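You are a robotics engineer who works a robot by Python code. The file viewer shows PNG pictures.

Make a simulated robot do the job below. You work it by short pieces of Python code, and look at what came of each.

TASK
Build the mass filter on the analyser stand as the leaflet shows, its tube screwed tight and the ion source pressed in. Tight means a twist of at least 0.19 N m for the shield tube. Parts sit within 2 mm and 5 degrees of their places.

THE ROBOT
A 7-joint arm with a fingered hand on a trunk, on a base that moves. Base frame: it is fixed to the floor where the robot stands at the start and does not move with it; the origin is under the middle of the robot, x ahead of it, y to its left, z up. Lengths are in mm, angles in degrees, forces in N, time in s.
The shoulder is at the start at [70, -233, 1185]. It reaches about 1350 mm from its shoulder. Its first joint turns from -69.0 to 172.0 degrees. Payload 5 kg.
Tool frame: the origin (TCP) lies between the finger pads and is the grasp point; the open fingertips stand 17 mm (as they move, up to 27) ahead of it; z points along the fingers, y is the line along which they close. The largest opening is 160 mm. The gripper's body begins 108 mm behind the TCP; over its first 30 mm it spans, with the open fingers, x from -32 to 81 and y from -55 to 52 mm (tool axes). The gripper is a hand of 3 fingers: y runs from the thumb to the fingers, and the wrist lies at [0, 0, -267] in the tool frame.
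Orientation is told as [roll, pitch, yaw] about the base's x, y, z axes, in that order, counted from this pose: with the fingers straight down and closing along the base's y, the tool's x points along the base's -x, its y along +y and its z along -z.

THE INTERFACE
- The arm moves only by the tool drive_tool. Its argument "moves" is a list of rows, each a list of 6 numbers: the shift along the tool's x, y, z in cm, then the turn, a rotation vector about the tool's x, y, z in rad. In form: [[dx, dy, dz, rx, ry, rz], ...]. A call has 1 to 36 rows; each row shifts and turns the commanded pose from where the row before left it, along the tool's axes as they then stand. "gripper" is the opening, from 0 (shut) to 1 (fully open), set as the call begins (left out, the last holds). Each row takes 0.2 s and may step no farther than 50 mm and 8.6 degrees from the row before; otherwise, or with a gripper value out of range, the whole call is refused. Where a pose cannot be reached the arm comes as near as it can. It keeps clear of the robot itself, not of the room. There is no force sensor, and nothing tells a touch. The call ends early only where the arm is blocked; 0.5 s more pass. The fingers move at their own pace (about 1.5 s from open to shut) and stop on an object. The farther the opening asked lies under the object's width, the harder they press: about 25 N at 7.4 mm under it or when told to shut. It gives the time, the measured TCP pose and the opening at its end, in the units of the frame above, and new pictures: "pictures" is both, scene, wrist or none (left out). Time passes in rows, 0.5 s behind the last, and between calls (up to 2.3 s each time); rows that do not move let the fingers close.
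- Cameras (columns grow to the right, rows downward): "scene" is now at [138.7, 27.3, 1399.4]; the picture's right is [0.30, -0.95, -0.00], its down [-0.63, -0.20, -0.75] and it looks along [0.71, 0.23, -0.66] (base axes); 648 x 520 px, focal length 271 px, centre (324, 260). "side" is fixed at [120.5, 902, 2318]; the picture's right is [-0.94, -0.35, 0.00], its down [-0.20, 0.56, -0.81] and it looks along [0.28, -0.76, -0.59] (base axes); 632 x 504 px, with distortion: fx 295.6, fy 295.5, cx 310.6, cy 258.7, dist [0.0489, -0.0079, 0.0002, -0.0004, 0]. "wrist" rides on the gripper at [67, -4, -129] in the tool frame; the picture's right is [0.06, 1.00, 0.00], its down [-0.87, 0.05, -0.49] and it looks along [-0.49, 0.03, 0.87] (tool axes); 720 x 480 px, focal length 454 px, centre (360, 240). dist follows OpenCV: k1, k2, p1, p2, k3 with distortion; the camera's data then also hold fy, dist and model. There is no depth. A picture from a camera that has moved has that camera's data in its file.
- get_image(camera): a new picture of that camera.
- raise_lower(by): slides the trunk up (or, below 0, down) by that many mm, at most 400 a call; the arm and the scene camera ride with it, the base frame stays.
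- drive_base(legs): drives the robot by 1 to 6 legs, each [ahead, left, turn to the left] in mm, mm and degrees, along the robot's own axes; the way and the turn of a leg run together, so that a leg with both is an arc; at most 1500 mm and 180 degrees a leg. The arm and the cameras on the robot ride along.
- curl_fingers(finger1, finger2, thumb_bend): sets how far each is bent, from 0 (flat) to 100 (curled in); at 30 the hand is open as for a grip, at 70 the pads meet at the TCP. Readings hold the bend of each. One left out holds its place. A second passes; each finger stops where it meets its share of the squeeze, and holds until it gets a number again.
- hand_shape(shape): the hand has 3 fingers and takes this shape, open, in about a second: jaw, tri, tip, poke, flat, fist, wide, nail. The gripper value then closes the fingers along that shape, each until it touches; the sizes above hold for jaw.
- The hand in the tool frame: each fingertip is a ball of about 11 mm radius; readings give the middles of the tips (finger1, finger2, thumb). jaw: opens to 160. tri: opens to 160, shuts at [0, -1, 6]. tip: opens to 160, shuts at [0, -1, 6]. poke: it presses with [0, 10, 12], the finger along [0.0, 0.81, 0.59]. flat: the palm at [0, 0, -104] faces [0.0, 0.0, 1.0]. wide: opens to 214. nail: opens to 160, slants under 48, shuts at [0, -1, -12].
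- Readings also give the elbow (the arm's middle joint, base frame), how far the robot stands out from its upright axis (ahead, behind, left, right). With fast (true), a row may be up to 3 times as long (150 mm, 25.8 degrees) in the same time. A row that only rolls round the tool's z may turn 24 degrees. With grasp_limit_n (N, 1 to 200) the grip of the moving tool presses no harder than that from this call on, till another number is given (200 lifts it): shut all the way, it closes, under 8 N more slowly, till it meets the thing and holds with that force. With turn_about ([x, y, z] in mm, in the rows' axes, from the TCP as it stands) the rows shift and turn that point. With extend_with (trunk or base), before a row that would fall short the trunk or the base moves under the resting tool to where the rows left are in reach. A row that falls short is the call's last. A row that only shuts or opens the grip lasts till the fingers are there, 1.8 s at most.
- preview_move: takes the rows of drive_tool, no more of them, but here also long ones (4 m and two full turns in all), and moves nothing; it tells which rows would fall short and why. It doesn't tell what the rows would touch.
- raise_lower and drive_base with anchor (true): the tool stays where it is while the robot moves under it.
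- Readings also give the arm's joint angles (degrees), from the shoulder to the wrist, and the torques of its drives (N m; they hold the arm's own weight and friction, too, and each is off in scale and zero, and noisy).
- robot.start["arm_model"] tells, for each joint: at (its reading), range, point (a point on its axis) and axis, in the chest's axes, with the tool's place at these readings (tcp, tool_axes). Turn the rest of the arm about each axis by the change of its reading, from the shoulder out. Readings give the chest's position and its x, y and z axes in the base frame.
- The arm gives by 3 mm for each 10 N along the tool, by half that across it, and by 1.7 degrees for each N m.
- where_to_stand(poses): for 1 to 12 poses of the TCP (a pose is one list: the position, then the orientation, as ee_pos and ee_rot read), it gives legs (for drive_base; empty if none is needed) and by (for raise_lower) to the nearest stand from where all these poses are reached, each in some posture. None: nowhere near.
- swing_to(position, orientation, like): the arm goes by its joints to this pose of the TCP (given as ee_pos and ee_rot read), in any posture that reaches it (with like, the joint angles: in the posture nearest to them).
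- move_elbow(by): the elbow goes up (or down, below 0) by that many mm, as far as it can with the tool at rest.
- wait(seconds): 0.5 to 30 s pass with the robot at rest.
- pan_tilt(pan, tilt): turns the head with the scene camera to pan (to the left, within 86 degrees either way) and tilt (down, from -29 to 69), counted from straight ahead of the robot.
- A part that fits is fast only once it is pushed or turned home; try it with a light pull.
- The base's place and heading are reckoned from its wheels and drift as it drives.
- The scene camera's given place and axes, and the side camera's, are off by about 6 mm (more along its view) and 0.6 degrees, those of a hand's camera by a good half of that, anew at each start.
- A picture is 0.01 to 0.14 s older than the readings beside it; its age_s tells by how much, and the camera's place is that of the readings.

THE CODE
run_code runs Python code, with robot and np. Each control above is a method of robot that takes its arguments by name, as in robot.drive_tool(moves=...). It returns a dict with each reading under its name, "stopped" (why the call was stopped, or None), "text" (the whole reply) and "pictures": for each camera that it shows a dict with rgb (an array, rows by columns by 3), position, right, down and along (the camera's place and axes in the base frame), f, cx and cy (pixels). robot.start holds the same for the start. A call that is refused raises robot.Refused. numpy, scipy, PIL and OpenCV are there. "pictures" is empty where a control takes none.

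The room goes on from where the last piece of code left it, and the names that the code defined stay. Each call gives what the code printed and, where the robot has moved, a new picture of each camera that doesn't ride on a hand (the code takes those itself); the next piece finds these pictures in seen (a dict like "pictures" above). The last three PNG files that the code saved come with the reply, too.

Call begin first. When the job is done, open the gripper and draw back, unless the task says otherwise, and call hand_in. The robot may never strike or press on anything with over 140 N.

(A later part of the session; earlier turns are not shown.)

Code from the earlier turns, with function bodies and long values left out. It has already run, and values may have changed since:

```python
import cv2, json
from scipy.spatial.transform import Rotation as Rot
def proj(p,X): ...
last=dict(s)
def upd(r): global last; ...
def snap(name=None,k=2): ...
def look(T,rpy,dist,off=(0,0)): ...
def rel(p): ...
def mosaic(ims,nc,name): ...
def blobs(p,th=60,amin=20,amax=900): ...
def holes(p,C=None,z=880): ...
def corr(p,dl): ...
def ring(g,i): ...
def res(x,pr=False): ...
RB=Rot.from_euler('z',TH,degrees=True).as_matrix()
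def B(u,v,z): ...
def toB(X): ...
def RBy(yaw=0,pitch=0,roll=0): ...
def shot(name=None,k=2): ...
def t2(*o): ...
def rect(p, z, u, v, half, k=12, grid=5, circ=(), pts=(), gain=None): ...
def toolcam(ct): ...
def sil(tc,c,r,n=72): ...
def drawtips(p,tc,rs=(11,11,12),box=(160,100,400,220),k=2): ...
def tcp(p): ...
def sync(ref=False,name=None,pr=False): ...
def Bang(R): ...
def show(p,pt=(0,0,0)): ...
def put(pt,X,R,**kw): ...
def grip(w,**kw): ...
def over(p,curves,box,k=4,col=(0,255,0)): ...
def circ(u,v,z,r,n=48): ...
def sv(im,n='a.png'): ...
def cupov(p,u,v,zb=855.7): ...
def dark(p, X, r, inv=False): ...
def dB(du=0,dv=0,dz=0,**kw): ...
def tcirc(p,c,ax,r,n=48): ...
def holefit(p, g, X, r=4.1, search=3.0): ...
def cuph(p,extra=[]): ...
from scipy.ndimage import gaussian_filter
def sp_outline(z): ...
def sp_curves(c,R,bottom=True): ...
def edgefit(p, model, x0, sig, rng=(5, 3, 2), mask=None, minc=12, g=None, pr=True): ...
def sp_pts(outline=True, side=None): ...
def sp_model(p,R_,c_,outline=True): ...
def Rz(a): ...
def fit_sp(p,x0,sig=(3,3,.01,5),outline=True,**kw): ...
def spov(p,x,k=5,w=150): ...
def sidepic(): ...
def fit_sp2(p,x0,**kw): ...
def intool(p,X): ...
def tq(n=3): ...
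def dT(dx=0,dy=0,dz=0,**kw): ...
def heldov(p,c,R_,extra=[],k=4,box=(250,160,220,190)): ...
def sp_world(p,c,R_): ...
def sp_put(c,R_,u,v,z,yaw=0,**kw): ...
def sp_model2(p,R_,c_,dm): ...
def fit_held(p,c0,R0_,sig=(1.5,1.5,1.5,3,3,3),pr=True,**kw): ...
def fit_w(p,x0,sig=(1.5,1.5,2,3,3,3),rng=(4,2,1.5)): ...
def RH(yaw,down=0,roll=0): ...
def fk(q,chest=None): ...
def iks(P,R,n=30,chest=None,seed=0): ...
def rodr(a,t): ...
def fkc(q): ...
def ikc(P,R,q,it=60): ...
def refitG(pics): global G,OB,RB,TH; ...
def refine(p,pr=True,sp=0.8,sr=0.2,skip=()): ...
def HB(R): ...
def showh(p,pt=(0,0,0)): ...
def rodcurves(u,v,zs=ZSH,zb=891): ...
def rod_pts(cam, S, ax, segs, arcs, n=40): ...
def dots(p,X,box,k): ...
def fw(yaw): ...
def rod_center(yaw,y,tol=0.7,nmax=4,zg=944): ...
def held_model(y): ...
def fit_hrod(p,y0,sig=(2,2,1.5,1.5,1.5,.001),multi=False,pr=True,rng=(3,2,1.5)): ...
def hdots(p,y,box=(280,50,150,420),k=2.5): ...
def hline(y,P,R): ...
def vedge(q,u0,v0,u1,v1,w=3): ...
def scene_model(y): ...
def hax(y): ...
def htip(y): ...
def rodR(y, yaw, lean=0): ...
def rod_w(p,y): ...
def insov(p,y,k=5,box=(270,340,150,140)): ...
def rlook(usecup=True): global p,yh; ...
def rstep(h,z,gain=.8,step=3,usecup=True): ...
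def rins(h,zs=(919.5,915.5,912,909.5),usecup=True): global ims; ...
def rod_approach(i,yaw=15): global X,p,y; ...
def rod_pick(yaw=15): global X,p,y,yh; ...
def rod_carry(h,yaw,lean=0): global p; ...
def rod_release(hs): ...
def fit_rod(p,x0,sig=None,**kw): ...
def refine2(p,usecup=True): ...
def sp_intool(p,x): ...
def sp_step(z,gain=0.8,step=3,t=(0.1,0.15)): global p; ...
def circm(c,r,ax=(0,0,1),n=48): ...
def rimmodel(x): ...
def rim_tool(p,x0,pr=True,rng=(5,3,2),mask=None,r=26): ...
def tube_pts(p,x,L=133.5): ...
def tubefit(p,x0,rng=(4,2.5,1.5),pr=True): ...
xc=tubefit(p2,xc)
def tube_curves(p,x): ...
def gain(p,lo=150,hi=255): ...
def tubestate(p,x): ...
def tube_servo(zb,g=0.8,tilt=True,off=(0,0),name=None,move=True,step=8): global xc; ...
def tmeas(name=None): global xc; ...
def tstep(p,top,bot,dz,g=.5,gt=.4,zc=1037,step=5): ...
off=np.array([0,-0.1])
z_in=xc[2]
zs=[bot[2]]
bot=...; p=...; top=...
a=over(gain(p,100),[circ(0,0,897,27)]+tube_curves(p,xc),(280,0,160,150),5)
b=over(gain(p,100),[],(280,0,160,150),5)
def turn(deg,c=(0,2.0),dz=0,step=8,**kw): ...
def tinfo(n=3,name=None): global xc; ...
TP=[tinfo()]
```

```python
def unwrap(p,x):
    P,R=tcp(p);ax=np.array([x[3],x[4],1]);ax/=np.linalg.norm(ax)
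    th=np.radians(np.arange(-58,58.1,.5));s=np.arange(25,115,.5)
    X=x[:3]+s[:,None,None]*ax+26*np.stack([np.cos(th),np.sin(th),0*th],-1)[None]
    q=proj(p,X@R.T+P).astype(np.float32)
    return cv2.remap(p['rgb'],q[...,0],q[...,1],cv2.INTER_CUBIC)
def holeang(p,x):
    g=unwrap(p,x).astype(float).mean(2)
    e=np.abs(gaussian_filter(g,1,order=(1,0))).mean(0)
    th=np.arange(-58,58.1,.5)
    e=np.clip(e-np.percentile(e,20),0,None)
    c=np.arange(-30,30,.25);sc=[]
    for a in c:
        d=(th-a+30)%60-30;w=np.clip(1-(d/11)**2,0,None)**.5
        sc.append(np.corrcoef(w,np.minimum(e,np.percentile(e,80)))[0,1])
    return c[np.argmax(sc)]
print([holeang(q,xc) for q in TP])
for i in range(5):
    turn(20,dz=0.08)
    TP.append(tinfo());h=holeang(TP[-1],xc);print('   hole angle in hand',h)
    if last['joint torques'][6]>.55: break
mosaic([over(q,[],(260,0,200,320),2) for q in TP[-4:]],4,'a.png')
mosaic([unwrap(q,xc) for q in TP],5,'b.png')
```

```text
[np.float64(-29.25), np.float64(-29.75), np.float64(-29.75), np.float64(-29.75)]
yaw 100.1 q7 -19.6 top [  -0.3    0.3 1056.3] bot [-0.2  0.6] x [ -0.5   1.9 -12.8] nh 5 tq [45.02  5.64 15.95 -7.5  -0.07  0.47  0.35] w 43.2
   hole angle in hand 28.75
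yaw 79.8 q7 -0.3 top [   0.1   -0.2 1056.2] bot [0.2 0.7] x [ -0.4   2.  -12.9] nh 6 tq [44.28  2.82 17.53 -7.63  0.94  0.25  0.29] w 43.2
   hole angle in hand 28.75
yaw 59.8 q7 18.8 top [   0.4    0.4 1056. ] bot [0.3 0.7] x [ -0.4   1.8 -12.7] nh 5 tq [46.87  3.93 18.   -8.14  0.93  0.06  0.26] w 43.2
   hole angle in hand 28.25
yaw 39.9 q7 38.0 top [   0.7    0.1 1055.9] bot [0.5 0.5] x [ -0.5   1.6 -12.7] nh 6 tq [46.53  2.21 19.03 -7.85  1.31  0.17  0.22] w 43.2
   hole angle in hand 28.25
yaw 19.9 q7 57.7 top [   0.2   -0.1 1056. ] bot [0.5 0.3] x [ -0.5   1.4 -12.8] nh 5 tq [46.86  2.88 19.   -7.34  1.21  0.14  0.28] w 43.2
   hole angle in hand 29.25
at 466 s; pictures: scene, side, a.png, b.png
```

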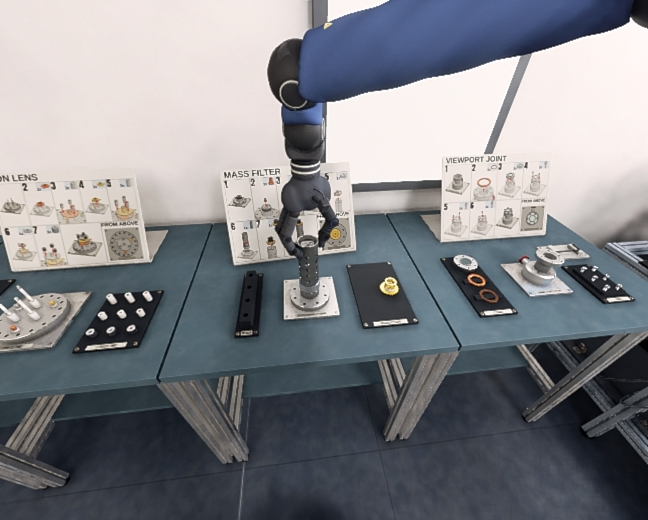

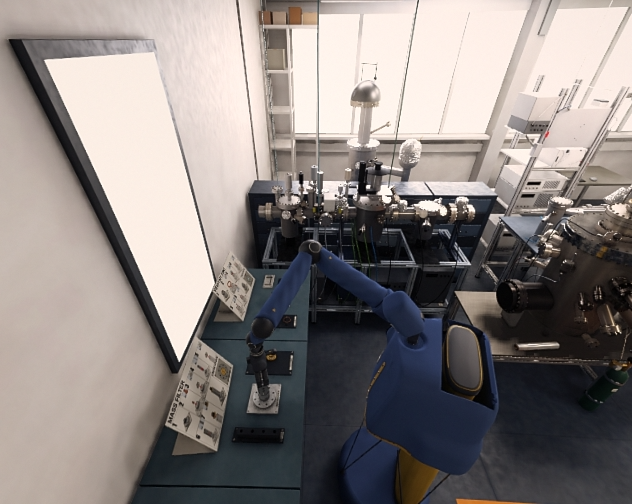

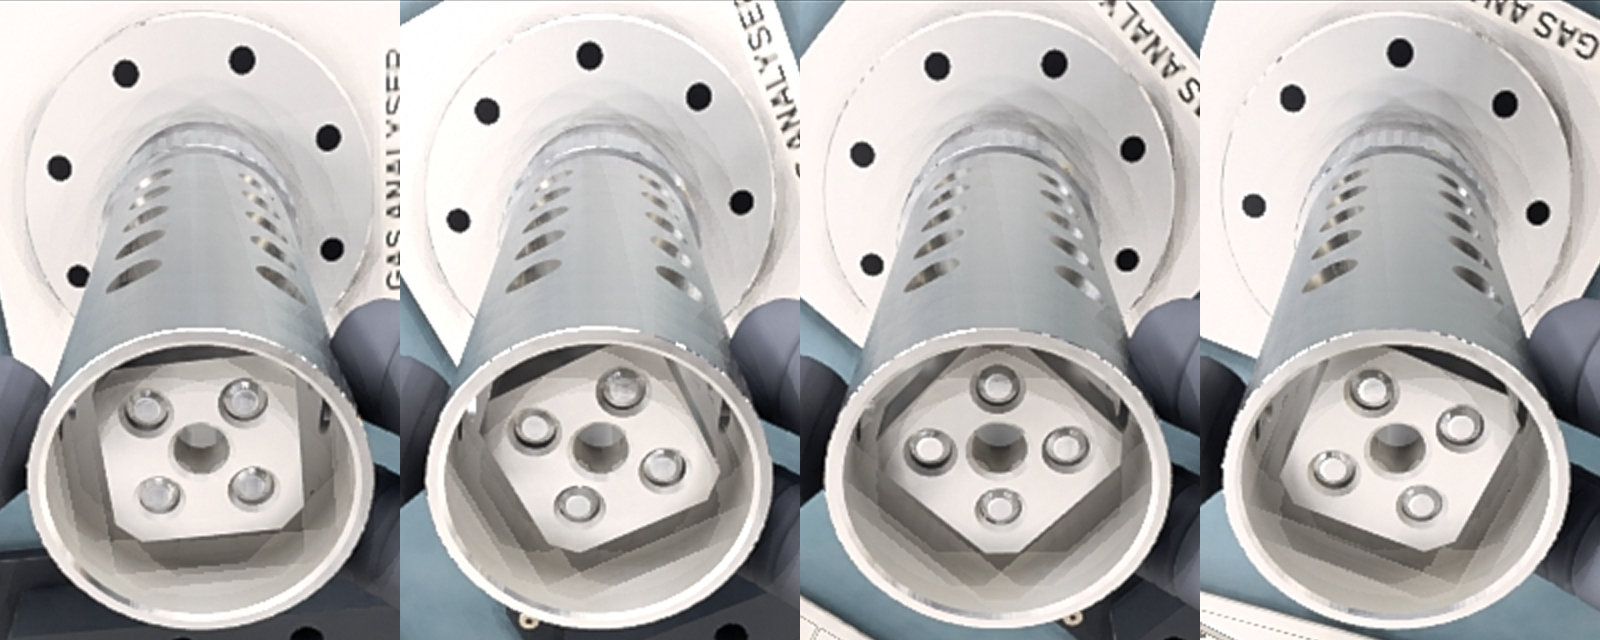

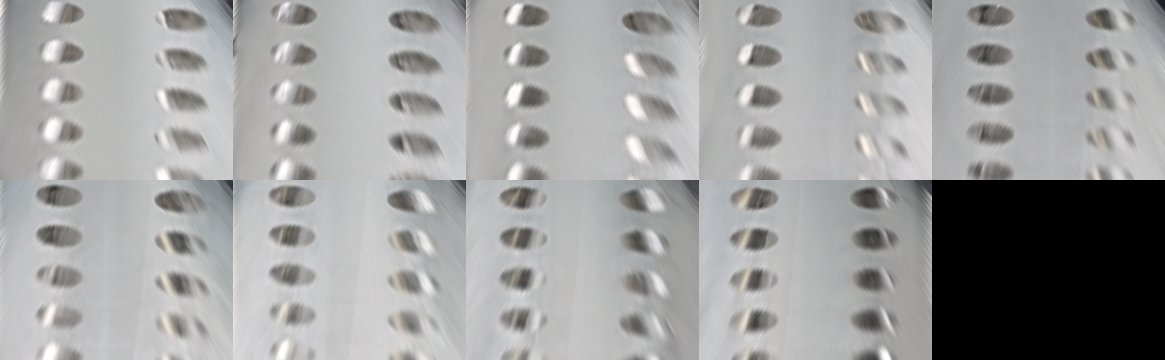

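```python
for i in range(5):
    turn(20,dz=0.06,c=(0,1.9))
    TP.append(tinfo());h=holeang(TP[-1],xc);print('   hole angle in hand',h)
    if last['joint torques'][6]>.55 or abs((h-29+30)%60-30)>3: break
mosaic([over(q,[],(260,0,200,320),2) for q in TP[-4:]],4,'a.png')
print(last['text'])
```

```text
yaw 0.0 q7 78.1 top [   0.8    0.4 1056. ] bot [0.7 0.2] x [ -0.6   1.6 -12.8] nh 6 tq [46.54  4.54 17.42 -8.15  0.23 -0.14  0.26] w 43.3
   hole angle in hand 28.25
yaw -20.2 q7 97.7 top [   0.6   -0.2 1055.8] bot [ 0.8 -0.3] x [ -0.7   1.5 -12.8] nh 5 tq [46.87  2.17 19.06 -7.6   1.03  0.09  0.28] w 43.4
   hole angle in hand 28.75
yaw -40.1 q7 118.0 top [   0.3   -0.5 1055.8] bot [ 0.6 -0.5] x [ -0.8   1.5 -12.7] nh 5 tq [46.85  3.49 18.8  -8.03  1.03 -0.07  0.24] w 43.2
   hole angle in hand 28.75
yaw -60.3 q7 138.6 top [   0.4   -0.2 1055.7] bot [ 0.3 -0.7] x [ -0.9   1.5 -12.7] nh 5 tq [46.66  3.52 18.27 -7.76  0.97 -0.05  0.29] w 42.8
   hole angle in hand 28.75
yaw -80.2 q7 157.9 top [   0.6   -0.2 1055.6] bot [ 0.2 -0.8] x [ -0.9   1.6 -12.7] nh 5 tq [47.71  2.75 19.14 -7.1   0.94  0.04  0.25] w 42.8
   hole angle in hand 29.75
time: 475.8
ee_pos: [612.0, 233.5, 1043.1]
ee_rot: [0.2, -0.1, -61.2]
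width: 42.8
shape: jaw
bend: [59.0, 59.0, 59.0]
fingertips: [[15.4, 32.1, 5.9], [-14.3, 31.5, 6.4], [-0.1, -32.4, 5.0]]
joint angles: [119.6, 4.8, -106.0, 101.1, -71.1, 25.9, 157.9]
joint torques: [47.61, 2.18, 19.54, -7.56, 0.99, 0.17, 0.2]
elbow: [518.2, -177.5, 1504.8]
trunk travel left (down, up): [-625.0, 315.0]
robot x, y, heading: [-48.8, 62.8, 0.5]
stands out: [743.0, 280.0, 280.0, 325.0]
chest position: [-42.6, 62.1, 1235.6]
chest axes: [[1.0, 0.0037, -0.0047], [-0.0037, 1.0, 0.0016], [0.0047, -0.0016, 1.0]]
head pan, tilt: [12.0, 39.9]
at 476 s; pictures: scene, side, a.png
```

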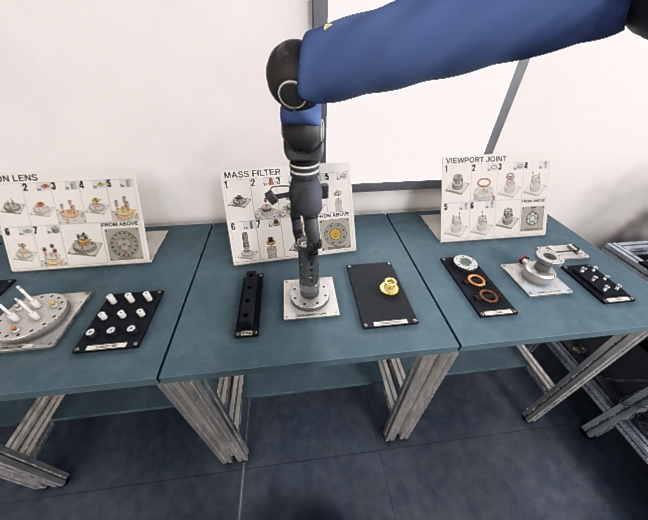

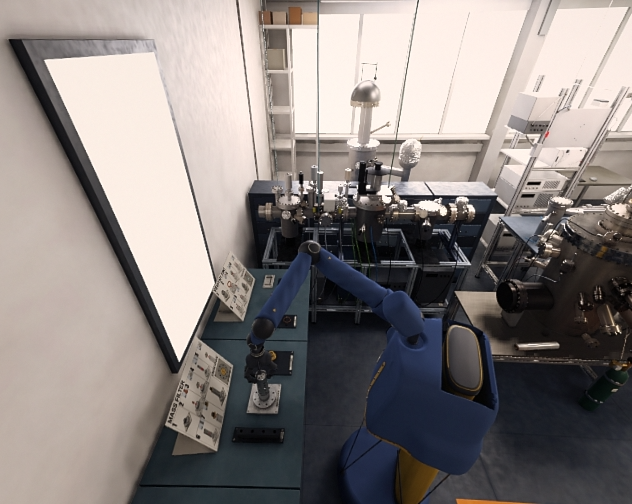

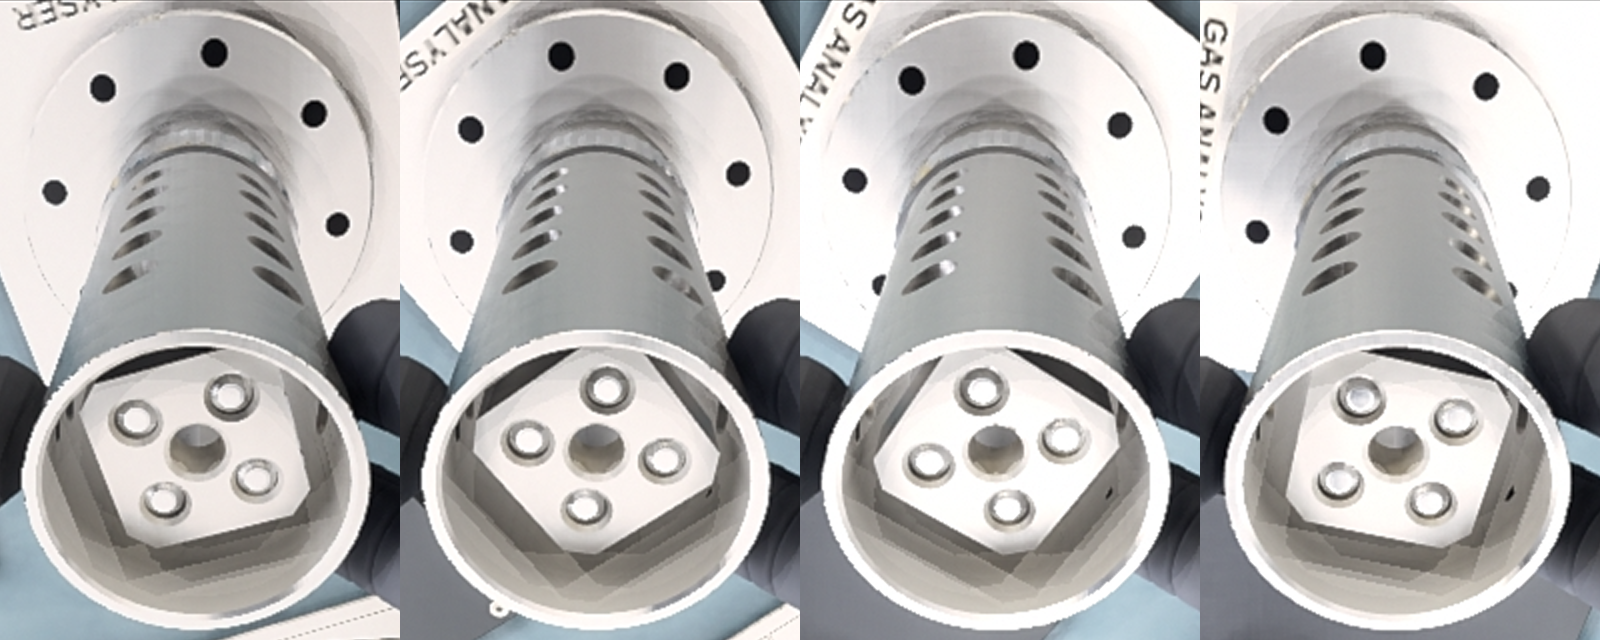

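```python
grip(72)
p=tinfo(2);h0=holeang(p,xc);print('hole',h0,'world',(Bang(tcp(p)[1])[2]-h0)%60)
turn(-300,c=(0,1.9),step=15)
p=tinfo(2);h0=holeang(p,xc);print('hole',h0,'world',(Bang(tcp(p)[1])[2]-h0)%60)
sv(dots(p,tube_pts(p,xc)[0],(160,0,400,330),3),'a.png')
```

```text
grip 71.4 [52.0, 52.0, 52.0] [[15.1, 46.5, 6.4], [-15.8, 45.5, 6.1], [-0.6, -48.2, 4.9]] None
yaw -80.1 q7 157.8 top [   0.1   -0.9 1055.6] bot [ 0.2 -0.9] x [ -0.6   1.2 -14.4] nh 5 tq [47.93  4.23 18.13 -7.48  0.06  0.09  0.28] w 71.4
hole 29.75 world 10.151428083410522
yaw -140.2 q7 -129.4 top [  -0.1   -0.4 1055.4] bot [-0.6 -0.5] x [ -0.8   1.6 -15.2] nh 6 tq [ 41.42  10.22  10.94 -10.64   0.08   0.06   0.2 ] w 71.4
hole 29.25 world 10.51456614996684
at 483 s; pictures: scene, side, a.png
```

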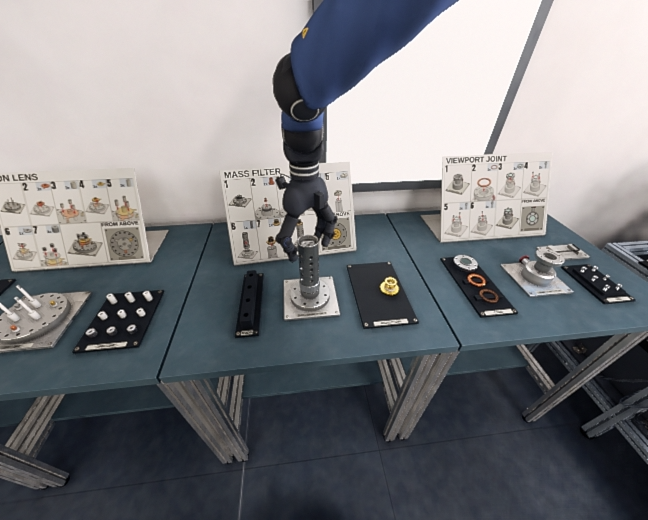

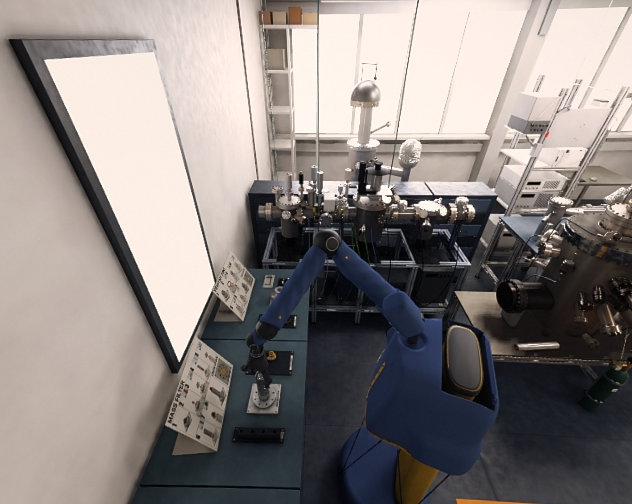

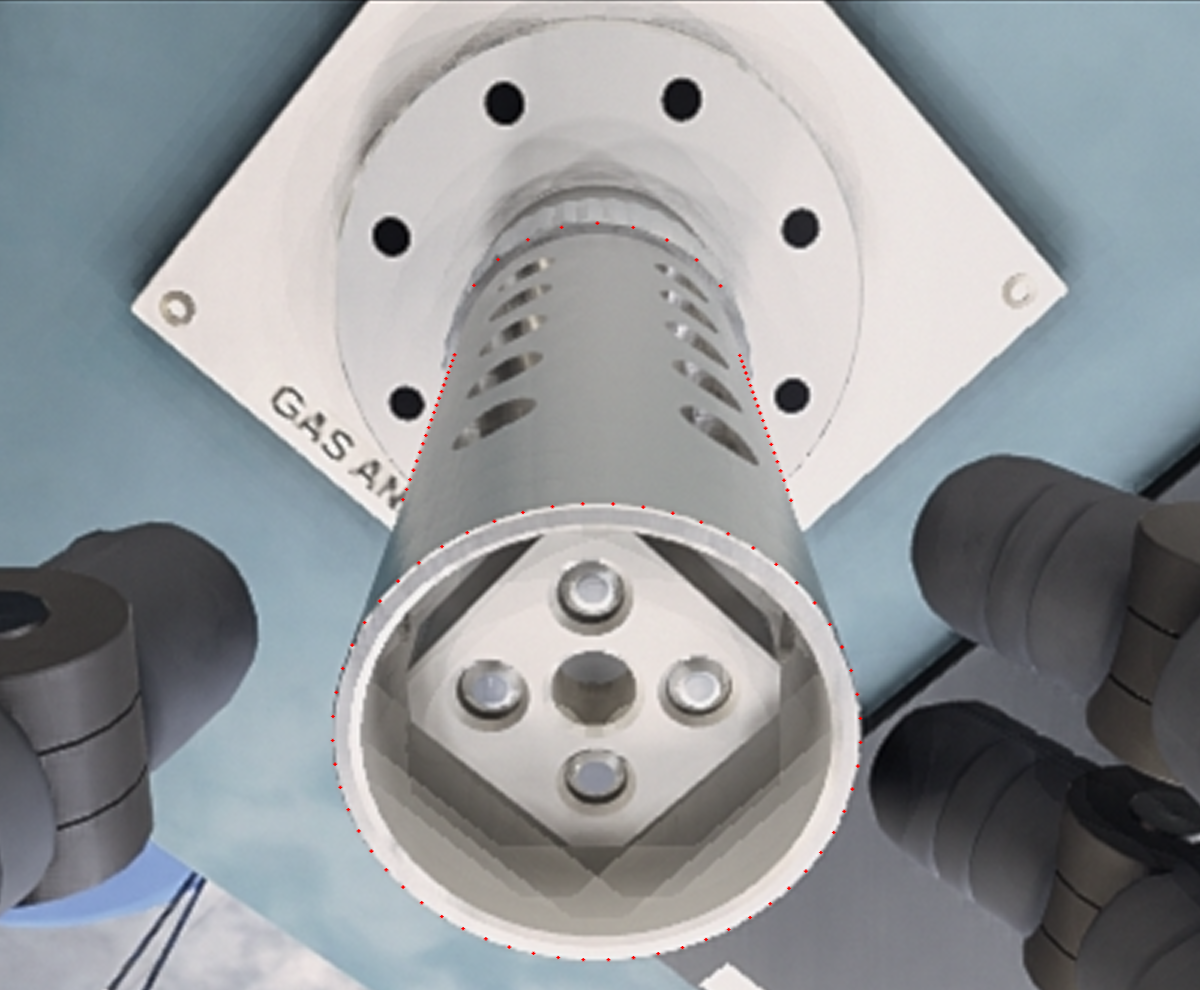

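```python
T0=tq(8);print('free',T0)
grip(52,grasp_limit_n=7);grip(0,grasp_limit_n=10)
p=tinfo(3);h0=holeang(p,xc);print('hole',h0)
LOG=[]
def screw(nmax,deg=10,thr=.42):
    for i in range(nmax):
        if last['joint angles'][6]+deg>166: print('end of travel');return 'end'
        turn(deg,dz=1.25*deg/360,c=(0,1.8))
        T=tq(3)
        p=sync(True);global xc
        xc=tubefit(p,xc,pr=False);P,R=tcp(p);top=toB(P+R@xc[:3]);h=holeang(p,xc);sl=(h-h0+30)%60-30
        LOG.append((Bang(R)[2],top[2],sl,T[6]))
        print('yaw %.1f q7 %.1f top %.2f slip %.1f t7 %.2f'%(Bang(R)[2],last['joint angles'][6],top[2],sl,T[6]),T[[0,4,5]].round(1),xc[:3].round(1))
        if T[6]>thr or abs(sl)>3.5: return 'rise'
print(screw(16))
```

```text
free [ 41.34   10.411  10.964 -11.044   0.089   0.065   0.284]
  grip 52.1 [57.0, 57.0, 57.0] [[14.7, 36.7, 6.7], [-14.5, 37.4, 6.7], [-0.3, -37.9, 5.0]] None
  grip 43.9 [59.0, 59.0, 59.0] [[14.4, 32.7, 5.3], [-15.5, 33.4, 5.8], [-0.6, -33.0, 5.1]] None
yaw -140.2 q7 -129.4 top [  -0.1   -0.4 1055.5] bot [-0.6 -0.5] x [ -0.7   1.6 -15.7] nh 6 tq [ 41.83  10.81  11.68 -11.31   0.16   0.06   0.34] w 43.9
hole 28.75
yaw -149.8 q7 -120.8 top 1055.49 slip 0.5 t7 0.32 [43.4 -0.   0.4] [ -0.5   1.5 -15.6]
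yaw -160.2 q7 -111.4 top 1055.42 slip 1.0 t7 0.24 [43.9 -0.1  0.4] [ -0.5   1.5 -15.4]
yaw -170.2 q7 -102.4 top 1055.12 slip 1.5 t7 0.27 [44.9 -0.1 -0.1] [ -0.7   1.4 -15.3]
yaw -179.8 q7 -93.6 top 1055.20 slip 1.0 t7 0.33 [46.2  0.7  0. ] [ -0.8   1.5 -15.1]
yaw 169.8 q7 -83.6 top 1055.22 slip 0.5 t7 0.30 [46.7  0.2 -0. ] [ -0.6   1.7 -14.9]
yaw 160.0 q7 -74.7 top 1055.16 slip 0.5 t7 0.25 [47.1  0.7  0.2] [ -0.6   1.8 -14.7]
yaw 149.8 q7 -65.4 top 1055.09 slip 0.5 t7 0.26 [48.1  0.7  0. ] [ -0.6   1.7 -14.7]
yaw 140.0 q7 -56.5 top 1055.15 slip 0.5 t7 0.26 [45.9  0.8  0.3] [ -0.5   1.7 -15. ]
yaw 129.8 q7 -46.6 top 1055.20 slip 0.5 t7 0.28 [45.8  0.9  0.1] [ -0.4   1.6 -15.1]
yaw 119.7 q7 -37.4 top 1055.11 slip 1.5 t7 0.35 [46.1  0.9  0.1] [ -0.4   1.6 -15. ]
yaw 109.7 q7 -28.2 top 1055.09 slip 1.0 t7 0.28 [46.9  0.8  0.4] [ -0.4   1.6 -15. ]
yaw 99.8 q7 -18.8 top 1055.26 slip 0.0 t7 0.27 [47.9  0.9  0.1] [ -0.1   1.3 -14.9]
yaw 89.8 q7 -9.3 top 1055.09 slip -0.5 t7 0.24 [48.   1.1 -0.2] [ -0.1   1.5 -14.9]
yaw 79.9 q7 0.0 top 1054.92 slip 0.0 t7 0.40 [47.3  1.1 -0.1] [ -0.2   1.4 -14.7]
yaw 69.9 q7 9.5 top 1054.91 slip -0.5 t7 0.27 [49.   1.1 -0.8] [ -0.1   1.4 -14.6]
yaw 60.1 q7 18.9 top 1054.98 slip -1.0 t7 0.38 [49.4  0.9 -0.2] [ -0.    1.3 -14.4]
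None
at 519 s; pictures: scene, side
```

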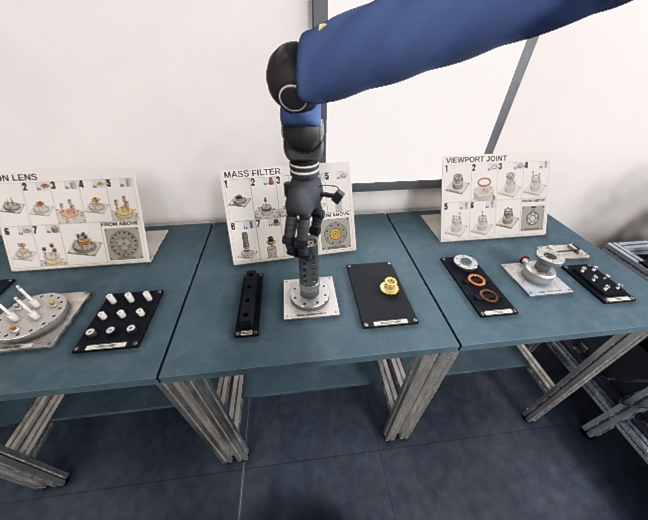

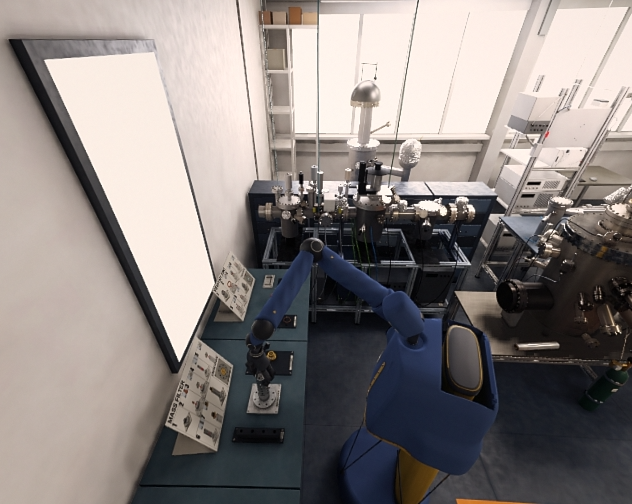

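```python
print(screw(16,thr=.44))
```

```text
yaw 49.8 q7 28.6 top 1054.76 slip -1.0 t7 0.29 [49.2  1.  -0.3] [  0.1   1.2 -14.5]
yaw 39.9 q7 38.1 top 1054.87 slip -0.5 t7 0.26 [50.2  0.2 -0.1] [ -0.3   1.1 -14.2]
yaw 29.8 q7 48.0 top 1054.74 slip -0.5 t7 0.34 [49.2  0.   0.1] [ -0.3   1.1 -14.4]
yaw 19.9 q7 57.4 top 1054.75 slip 0.0 t7 0.25 [49.4  0.9  0.1] [ -0.    0.8 -14.4]
yaw 10.0 q7 68.3 top 1054.88 slip -0.5 t7 0.27 [48.4  0.2 -0.2] [ -0.2   0.8 -14.4]
yaw -0.0 q7 77.7 top 1054.69 slip -0.5 t7 0.30 [49.4  0.8  0.2] [ -0.3   0.6 -14.2]
yaw -10.3 q7 87.7 top 1054.83 slip -1.0 t7 0.27 [48.7  1.3  0.3] [ -0.2   0.3 -14.4]
yaw -20.1 q7 98.2 top 1054.54 slip -1.0 t7 0.24 [48.8  0.4  0.1] [ -0.4   0.7 -14. ]
yaw -30.1 q7 107.9 top 1054.56 slip 0.0 t7 0.27 [49.   0.6  0. ] [ -0.3   0.7 -14.2]
yaw -40.2 q7 117.5 top 1054.42 slip 0.0 t7 0.39 [49.2  1.3  0.2] [ -0.4   0.7 -14. ]
yaw -50.1 q7 128.3 top 1054.52 slip 0.5 t7 0.26 [48.3  0.5  0. ] [ -0.4   0.9 -14. ]
yaw -60.3 q7 138.2 top 1054.61 slip 0.5 t7 0.29 [49.8  1.   0.1] [ -0.4   0.8 -13.8]
yaw -70.3 q7 147.8 top 1054.31 slip 1.0 t7 0.28 [49.3  1.2  0.3] [ -0.7   0.8 -13.9]
yaw -80.1 q7 157.3 top 1054.40 slip 0.5 t7 0.29 [49.1  1.   0.4] [ -0.6   0.8 -13.9]
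end of travel
end
at 543 s; pictures: scene, side
```

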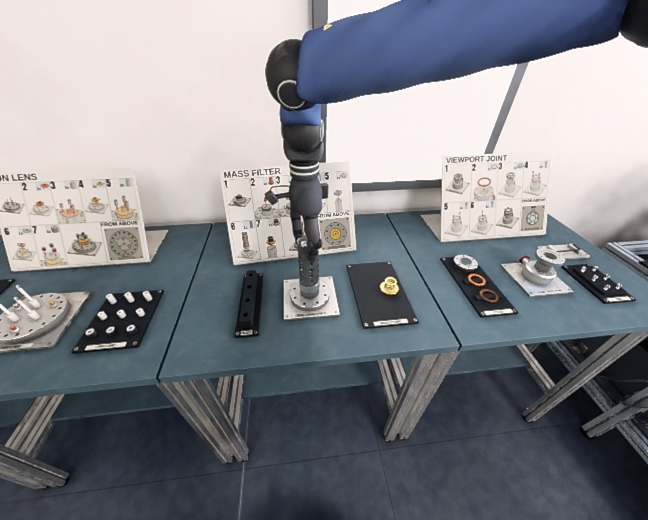

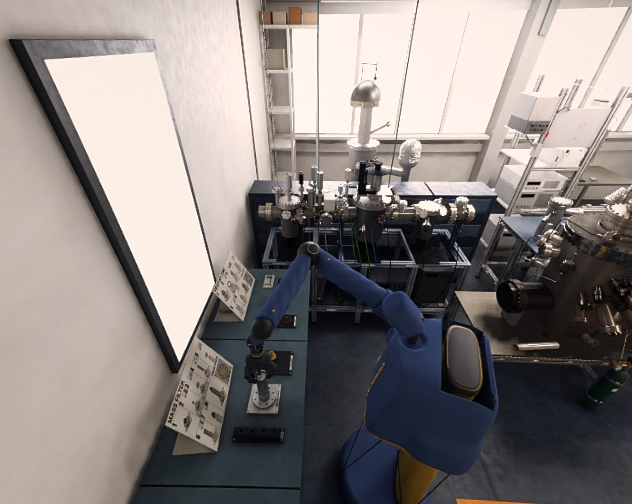

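```python
grip(72)
turn(-300,c=(0,1.8),step=15)
p=tinfo(2)
dT(xc[0]+.6,xc[1]-1.6,xc[2]+14.5)
p=tinfo(2)
grip(52,grasp_limit_n=7);grip(0,grasp_limit_n=10)
p=tinfo(3);h0=holeang(p,xc);print('hole',h0)
print(screw(18,thr=.44))
p=shot();sv(dots(p,tube_pts(p,xc)[0],(160,0,400,330),3),'a.png')
```

```text
grip 71.2 [52.0, 52.0, 52.0] [[15.6, 46.1, 6.5], [-15.1, 46.2, 6.6], [0.2, -48.0, 4.9]] None
yaw -140.1 q7 -130.3 top [  -0.    -0.  1054.2] bot [-0.5 -0.5] x [ -0.8   1.1 -13.5] nh 6 tq [ 42.09   9.9   10.9  -10.6    0.2    0.01   0.4 ] w 71.4
yaw -140.1 q7 -130.2 top [   0.2   -0.4 1054.1] bot [-0.5 -0.5] x [ -1.2   1.8 -14.5] nh 6 tq [ 41.62  10.77  11.51 -10.76   0.12  -0.04   0.29] w 71.4
  grip 53.3 [57.0, 57.0, 57.0] [[14.7, 36.3, 6.1], [-15.4, 37.4, 5.9], [-0.3, -38.0, 5.3]] None
  grip 44.5 [59.0, 59.0, 59.0] [[15.3, 33.0, 6.1], [-15.4, 32.8, 5.5], [0.6, -32.8, 4.6]] None
yaw -140.1 q7 -130.2 top [   0.1   -0.4 1054.2] bot [-0.6 -0.5] x [ -1.2   1.8 -14.7] nh 6 tq [ 41.98   9.76  11.3  -10.63   0.08   0.02   0.32] w 44.5
hole 29.25
yaw -150.1 q7 -121.2 top 1054.16 slip 0.0 t7 0.39 [41.7 -0.3  0.2] [ -1.    1.6 -14.8]
yaw -160.2 q7 -112.0 top 1054.08 slip 0.5 t7 0.23 [43.9 -0.2  0.4] [ -1.    1.5 -14.5]
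yaw -170.3 q7 -102.9 top 1053.82 slip 0.5 t7 0.26 [44.2  0.3  0.4] [ -1.1   1.6 -14.4]
yaw 179.6 q7 -93.6 top 1053.92 slip 0.0 t7 0.21 [44.1  0.4  0.9] [ -0.8   1.7 -14.4]
yaw 169.9 q7 -84.8 top 1053.82 slip -1.0 t7 0.29 [45.4  0.1  0.5] [ -1.1   1.7 -14.3]
yaw 160.1 q7 -75.8 top 1053.91 slip -1.0 t7 0.25 [43.9  0.8  0.3] [ -1.    1.9 -14.7]
yaw 149.7 q7 -65.9 top 1053.84 slip -1.0 t7 0.26 [43.7  0.8  0.5] [ -0.9   2.  -14.7]
yaw 139.8 q7 -56.9 top 1053.79 slip -1.0 t7 0.33 [45.5  0.1  0.4] [ -1.1   1.8 -14.4]
yaw 129.9 q7 -47.6 top 1053.97 slip -0.5 t7 0.22 [45.4  0.8  0.2] [ -0.7   1.7 -14.7]
yaw 119.7 q7 -38.2 top 1053.78 slip 0.0 t7 0.30 [45.   0.8  0.4] [ -0.8   1.7 -14.6]
yaw 109.9 q7 -28.8 top 1053.75 slip -1.0 t7 0.22 [45.7  1.2  0.4] [ -0.7   1.6 -14.5]
yaw 99.8 q7 -19.3 top 1053.87 slip -1.5 t7 0.25 [45.6  1.   0.1] [ -0.5   1.5 -14.7]
yaw 89.8 q7 -9.9 top 1053.81 slip -2.0 t7 0.28 [46.2  0.8  0.2] [ -0.5   1.2 -14.6]
yaw 79.9 q7 -0.4 top 1053.71 slip -2.5 t7 0.34 [47.   1.3  0.3] [ -0.4   1.2 -14.4]
yaw 69.7 q7 9.2 top 1053.67 slip -2.0 t7 0.36 [48.   1.  -0.1] [ -0.6   1.2 -14.3]
yaw 59.7 q7 18.8 top 1053.68 slip -2.5 t7 0.23 [47.8  1.1  0.2] [ -0.5   1.1 -14.4]
yaw 49.9 q7 28.4 top 1053.63 slip -3.5 t7 0.27 [47.7  1.1  0.1] [ -0.5   0.8 -14.3]
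yaw 40.1 q7 37.7 top 1053.73 slip -3.0 t7 0.31 [47.1  1.1  0.1] [ -0.4   0.8 -14.5]
None
at 585 s; pictures: scene, side, a.png
```

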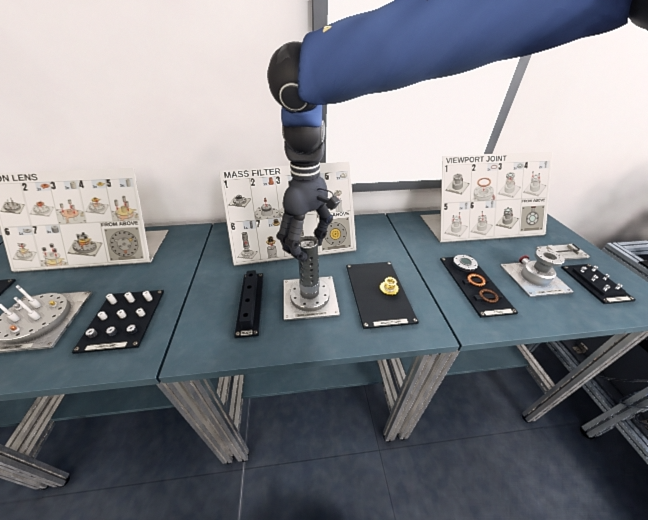

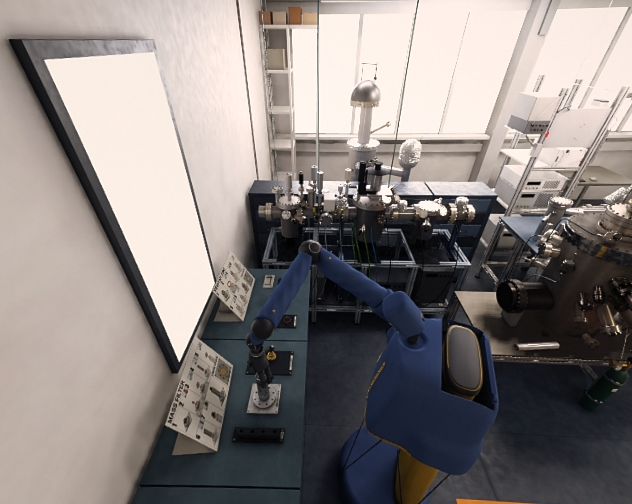

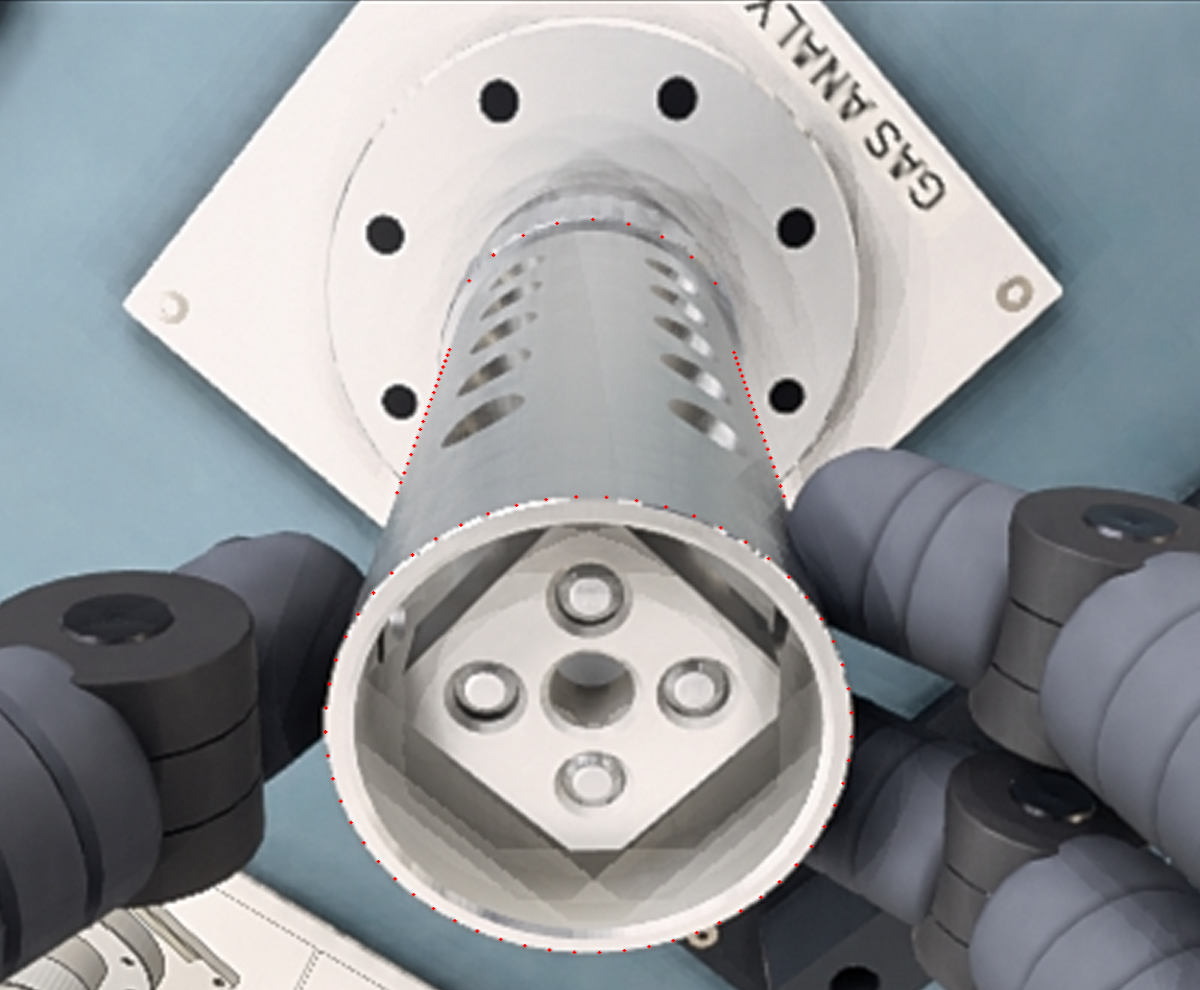

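```python
h0=holeang(p,xc);print(h0)
print(screw(18,thr=.44))
p=shot();sv(dots(p,tube_pts(p,xc)[0],(160,0,400,330),3),'a.png')
```

```text
26.75
yaw 29.8 q7 47.6 top 1053.69 slip 0.0 t7 0.33 [46.9  1.3  0.2] [ -0.5   0.4 -14.4]
yaw 19.8 q7 58.3 top 1053.49 slip 0.0 t7 0.27 [47.5  0.   0.1] [ -0.7   0.7 -14.3]
yaw 9.8 q7 68.0 top 1053.64 slip 0.5 t7 0.29 [46.5  0.2  0.3] [ -0.6   0.9 -14.4]
yaw -0.2 q7 77.8 top 1053.38 slip 0.0 t7 0.30 [47.4  0.4  0. ] [ -0.8   0.8 -14.2]
yaw -10.1 q7 88.2 top 1053.42 slip -0.5 t7 0.34 [47.2 -0.3 -0. ] [ -0.8   1.1 -14. ]
yaw -19.9 q7 97.7 top 1053.43 slip -0.5 t7 0.32 [49.4  0.   0.1] [ -0.7   1.  -13.8]
yaw -30.0 q7 107.6 top 1053.19 slip 0.0 t7 0.23 [50.  -0.3 -0.1] [ -0.7   1.2 -13.6]
yaw -40.3 q7 118.5 top 1053.39 slip 0.0 t7 0.30 [48.7  0.1  0.2] [ -0.8   1.1 -13.7]
yaw -49.9 q7 127.8 top 1053.15 slip 0.5 t7 0.40 [48.9 -0.4 -0. ] [ -0.6   1.2 -13.6]
yaw -60.2 q7 137.8 top 1053.18 slip 0.5 t7 0.30 [49.2 -0.1  0.1] [ -0.7   1.1 -13.7]
yaw -69.8 q7 147.6 top 1053.28 slip 1.0 t7 0.31 [49.   0.2  0.2] [ -0.7   1.1 -13.7]
yaw -80.3 q7 157.7 top 1053.12 slip 1.0 t7 0.32 [49.6 -0.3  0.1] [ -0.6   1.2 -13.6]
end of travel
end
at 607 s; pictures: scene, side, a.png
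```

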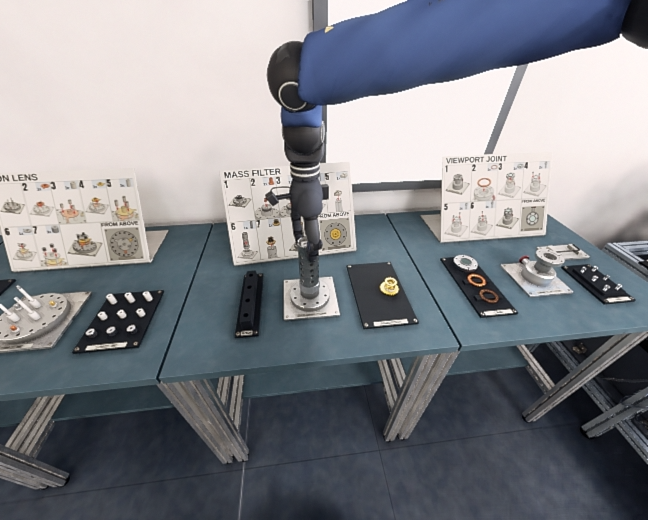

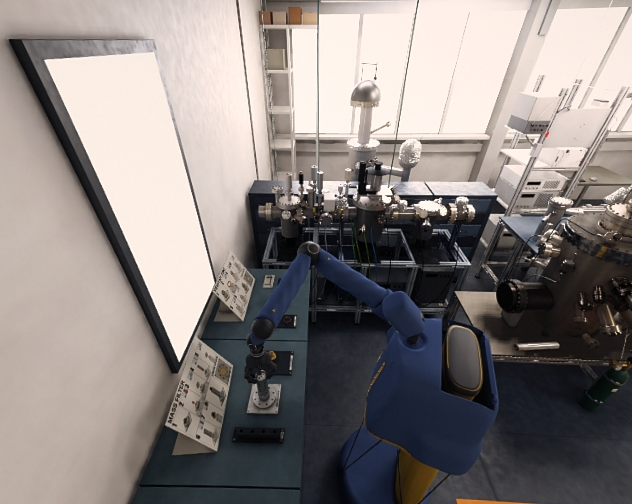

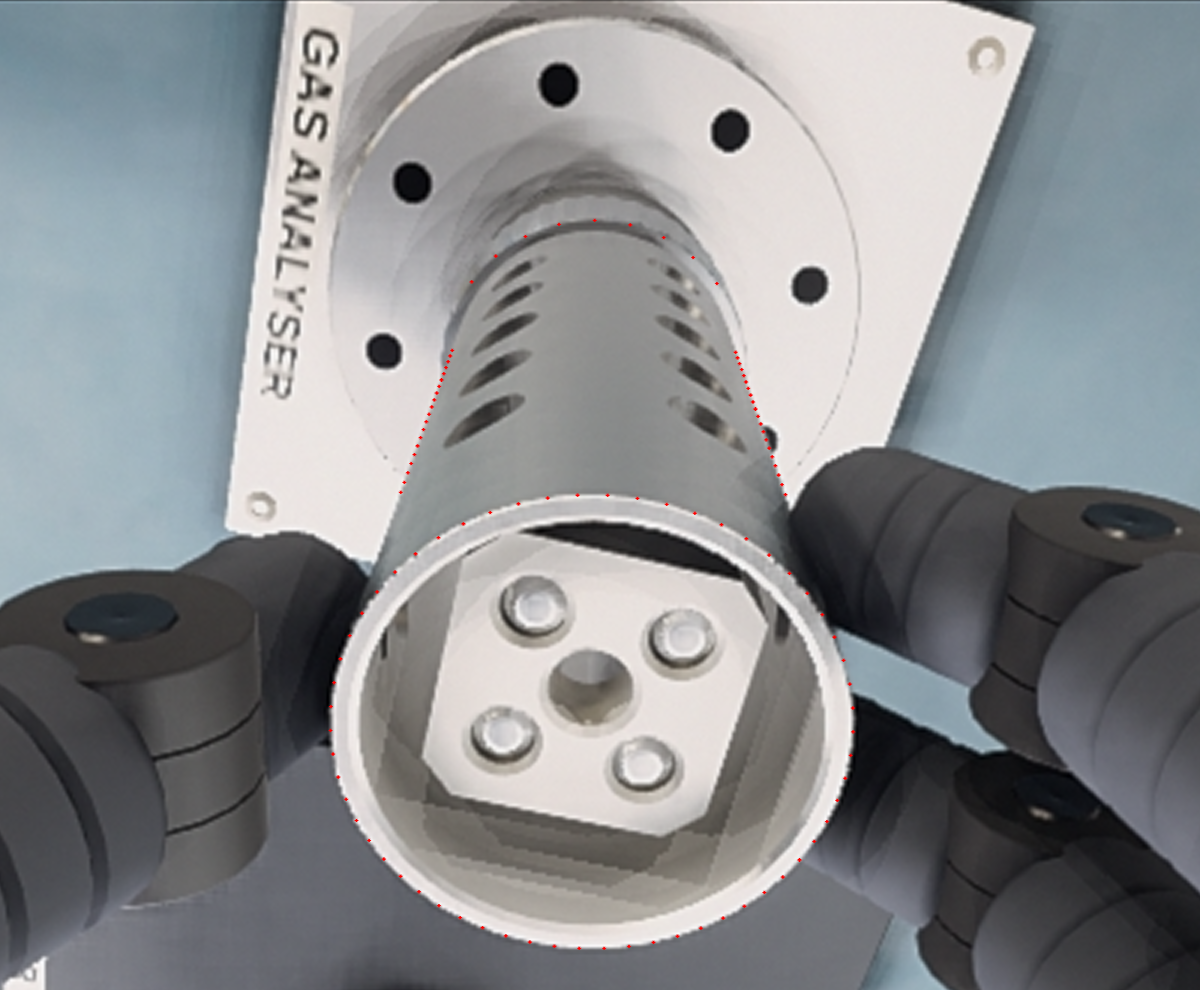

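```python
def regrip(back=300,N=10):
    global h0,p
    grip(72)
    turn(-back,c=(0,1.8),step=15)
    p=tinfo(2)
    dT((xc[0]+.6)*.6,(xc[1]-1.5)*.6,(xc[2]+14.5)*.8)
    grip(52,grasp_limit_n=7);grip(0,grasp_limit_n=N)
    p=tinfo(3);h0=holeang(p,xc);print('hole',h0)
regrip()
print(screw(30,thr=.44))
p=shot();sv(dots(p,tube_pts(p,xc)[0],(160,0,400,330),3),'a.png')
```

```text
grip 71.2 [52.0, 52.0, 52.0] [[15.0, 45.8, 5.7], [-15.5, 46.6, 5.9], [1.1, -46.8, 5.3]] None
yaw -140.1 q7 -129.7 top [  -0.1   -0.7 1053. ] bot [-0.4 -0.5] x [ -0.9   2.2 -12.9] nh 6 tq [ 41.01  10.65  11.25 -10.54   0.08   0.12   0.38] w 71.3
  grip 51.0 [57.0, 57.0, 57.0] [[14.2, 36.6, 6.6], [-14.1, 36.5, 5.9], [0.0, -38.4, 4.9]] None
  grip 44.3 [59.0, 59.0, 59.0] [[14.8, 32.3, 5.9], [-15.2, 32.6, 5.9], [0.2, -32.6, 5.0]] None
yaw -140.1 q7 -129.7 top [   0.2   -0.5 1052.9] bot [-0.4 -0.5] x [ -0.6   2.  -14.5] nh 6 tq [ 40.82  10.66  11.26 -10.16   0.04   0.22   0.24] w 44.3
hole 27.25
yaw -150.0 q7 -120.8 top 1052.96 slip 0.0 t7 0.27 [41.9 -0.3  0.3] [ -0.6   1.9 -14.7]
yaw -160.2 q7 -111.6 top 1052.86 slip 0.0 t7 0.32 [41.9 -0.2  0.3] [ -0.6   1.8 -14.6]
yaw -170.1 q7 -102.6 top 1052.81 slip 0.5 t7 0.27 [42.5 -0.2  0.4] [ -0.6   1.8 -14.6]
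yaw 179.9 q7 -93.5 top 1052.70 slip 0.0 t7 0.31 [43.  -0.2  0.3] [ -0.6   1.6 -14.5]
yaw 169.9 q7 -84.3 top 1052.60 slip -1.0 t7 0.34 [43.1  0.4  0.3] [ -0.9   1.8 -14.5]
yaw 159.9 q7 -75.3 top 1052.76 slip -1.0 t7 0.23 [44.8 -0.3  0.3] [ -0.7   1.5 -14.6]
yaw 150.0 q7 -65.8 top 1052.69 slip -1.0 t7 0.33 [45.6 -0.1  0.5] [ -0.6   1.5 -14.4]
yaw 140.0 q7 -56.5 top 1052.79 slip -1.0 t7 0.35 [44.2 -0.4  0.3] [ -0.5   1.5 -14.8]
yaw 129.9 q7 -47.2 top 1052.65 slip -0.5 t7 0.25 [44.9 -0.3  0.5] [ -0.7   1.4 -14.6]
yaw 120.0 q7 -38.1 top 1052.72 slip -0.5 t7 0.28 [46.3 -0.3  0.4] [ -0.7   1.4 -14.5]
yaw 110.2 q7 -28.8 top 1052.65 slip -1.0 t7 0.30 [47.1 -0.1  0.3] [ -0.6   1.4 -14.5]
yaw 100.0 q7 -19.4 top 1052.64 slip -1.0 t7 0.28 [45.6 -0.2  0.2] [ -0.7   1.4 -14.8]
yaw 89.8 q7 -9.5 top 1052.49 slip -2.0 t7 0.29 [46.  -0.2  0.4] [ -0.7   1.  -14.6]
yaw 79.9 q7 -0.2 top 1052.54 slip -2.0 t7 0.30 [46.2  0.7  0.2] [ -0.6   0.9 -14.6]
yaw 70.1 q7 9.4 top 1052.43 slip -2.0 t7 0.36 [48.4 -0.1  0.2] [ -0.8   1.  -14.3]
yaw 60.0 q7 18.9 top 1052.40 slip -3.0 t7 0.28 [48.1 -0.1 -0.2] [ -0.8   1.2 -14.2]
yaw 50.0 q7 28.4 top 1052.42 slip -4.0 t7 0.33 [49.  -0.2  0. ] [ -0.8   1.2 -14.2]
rise
at 648 s; pictures: scene, side, a.png
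```

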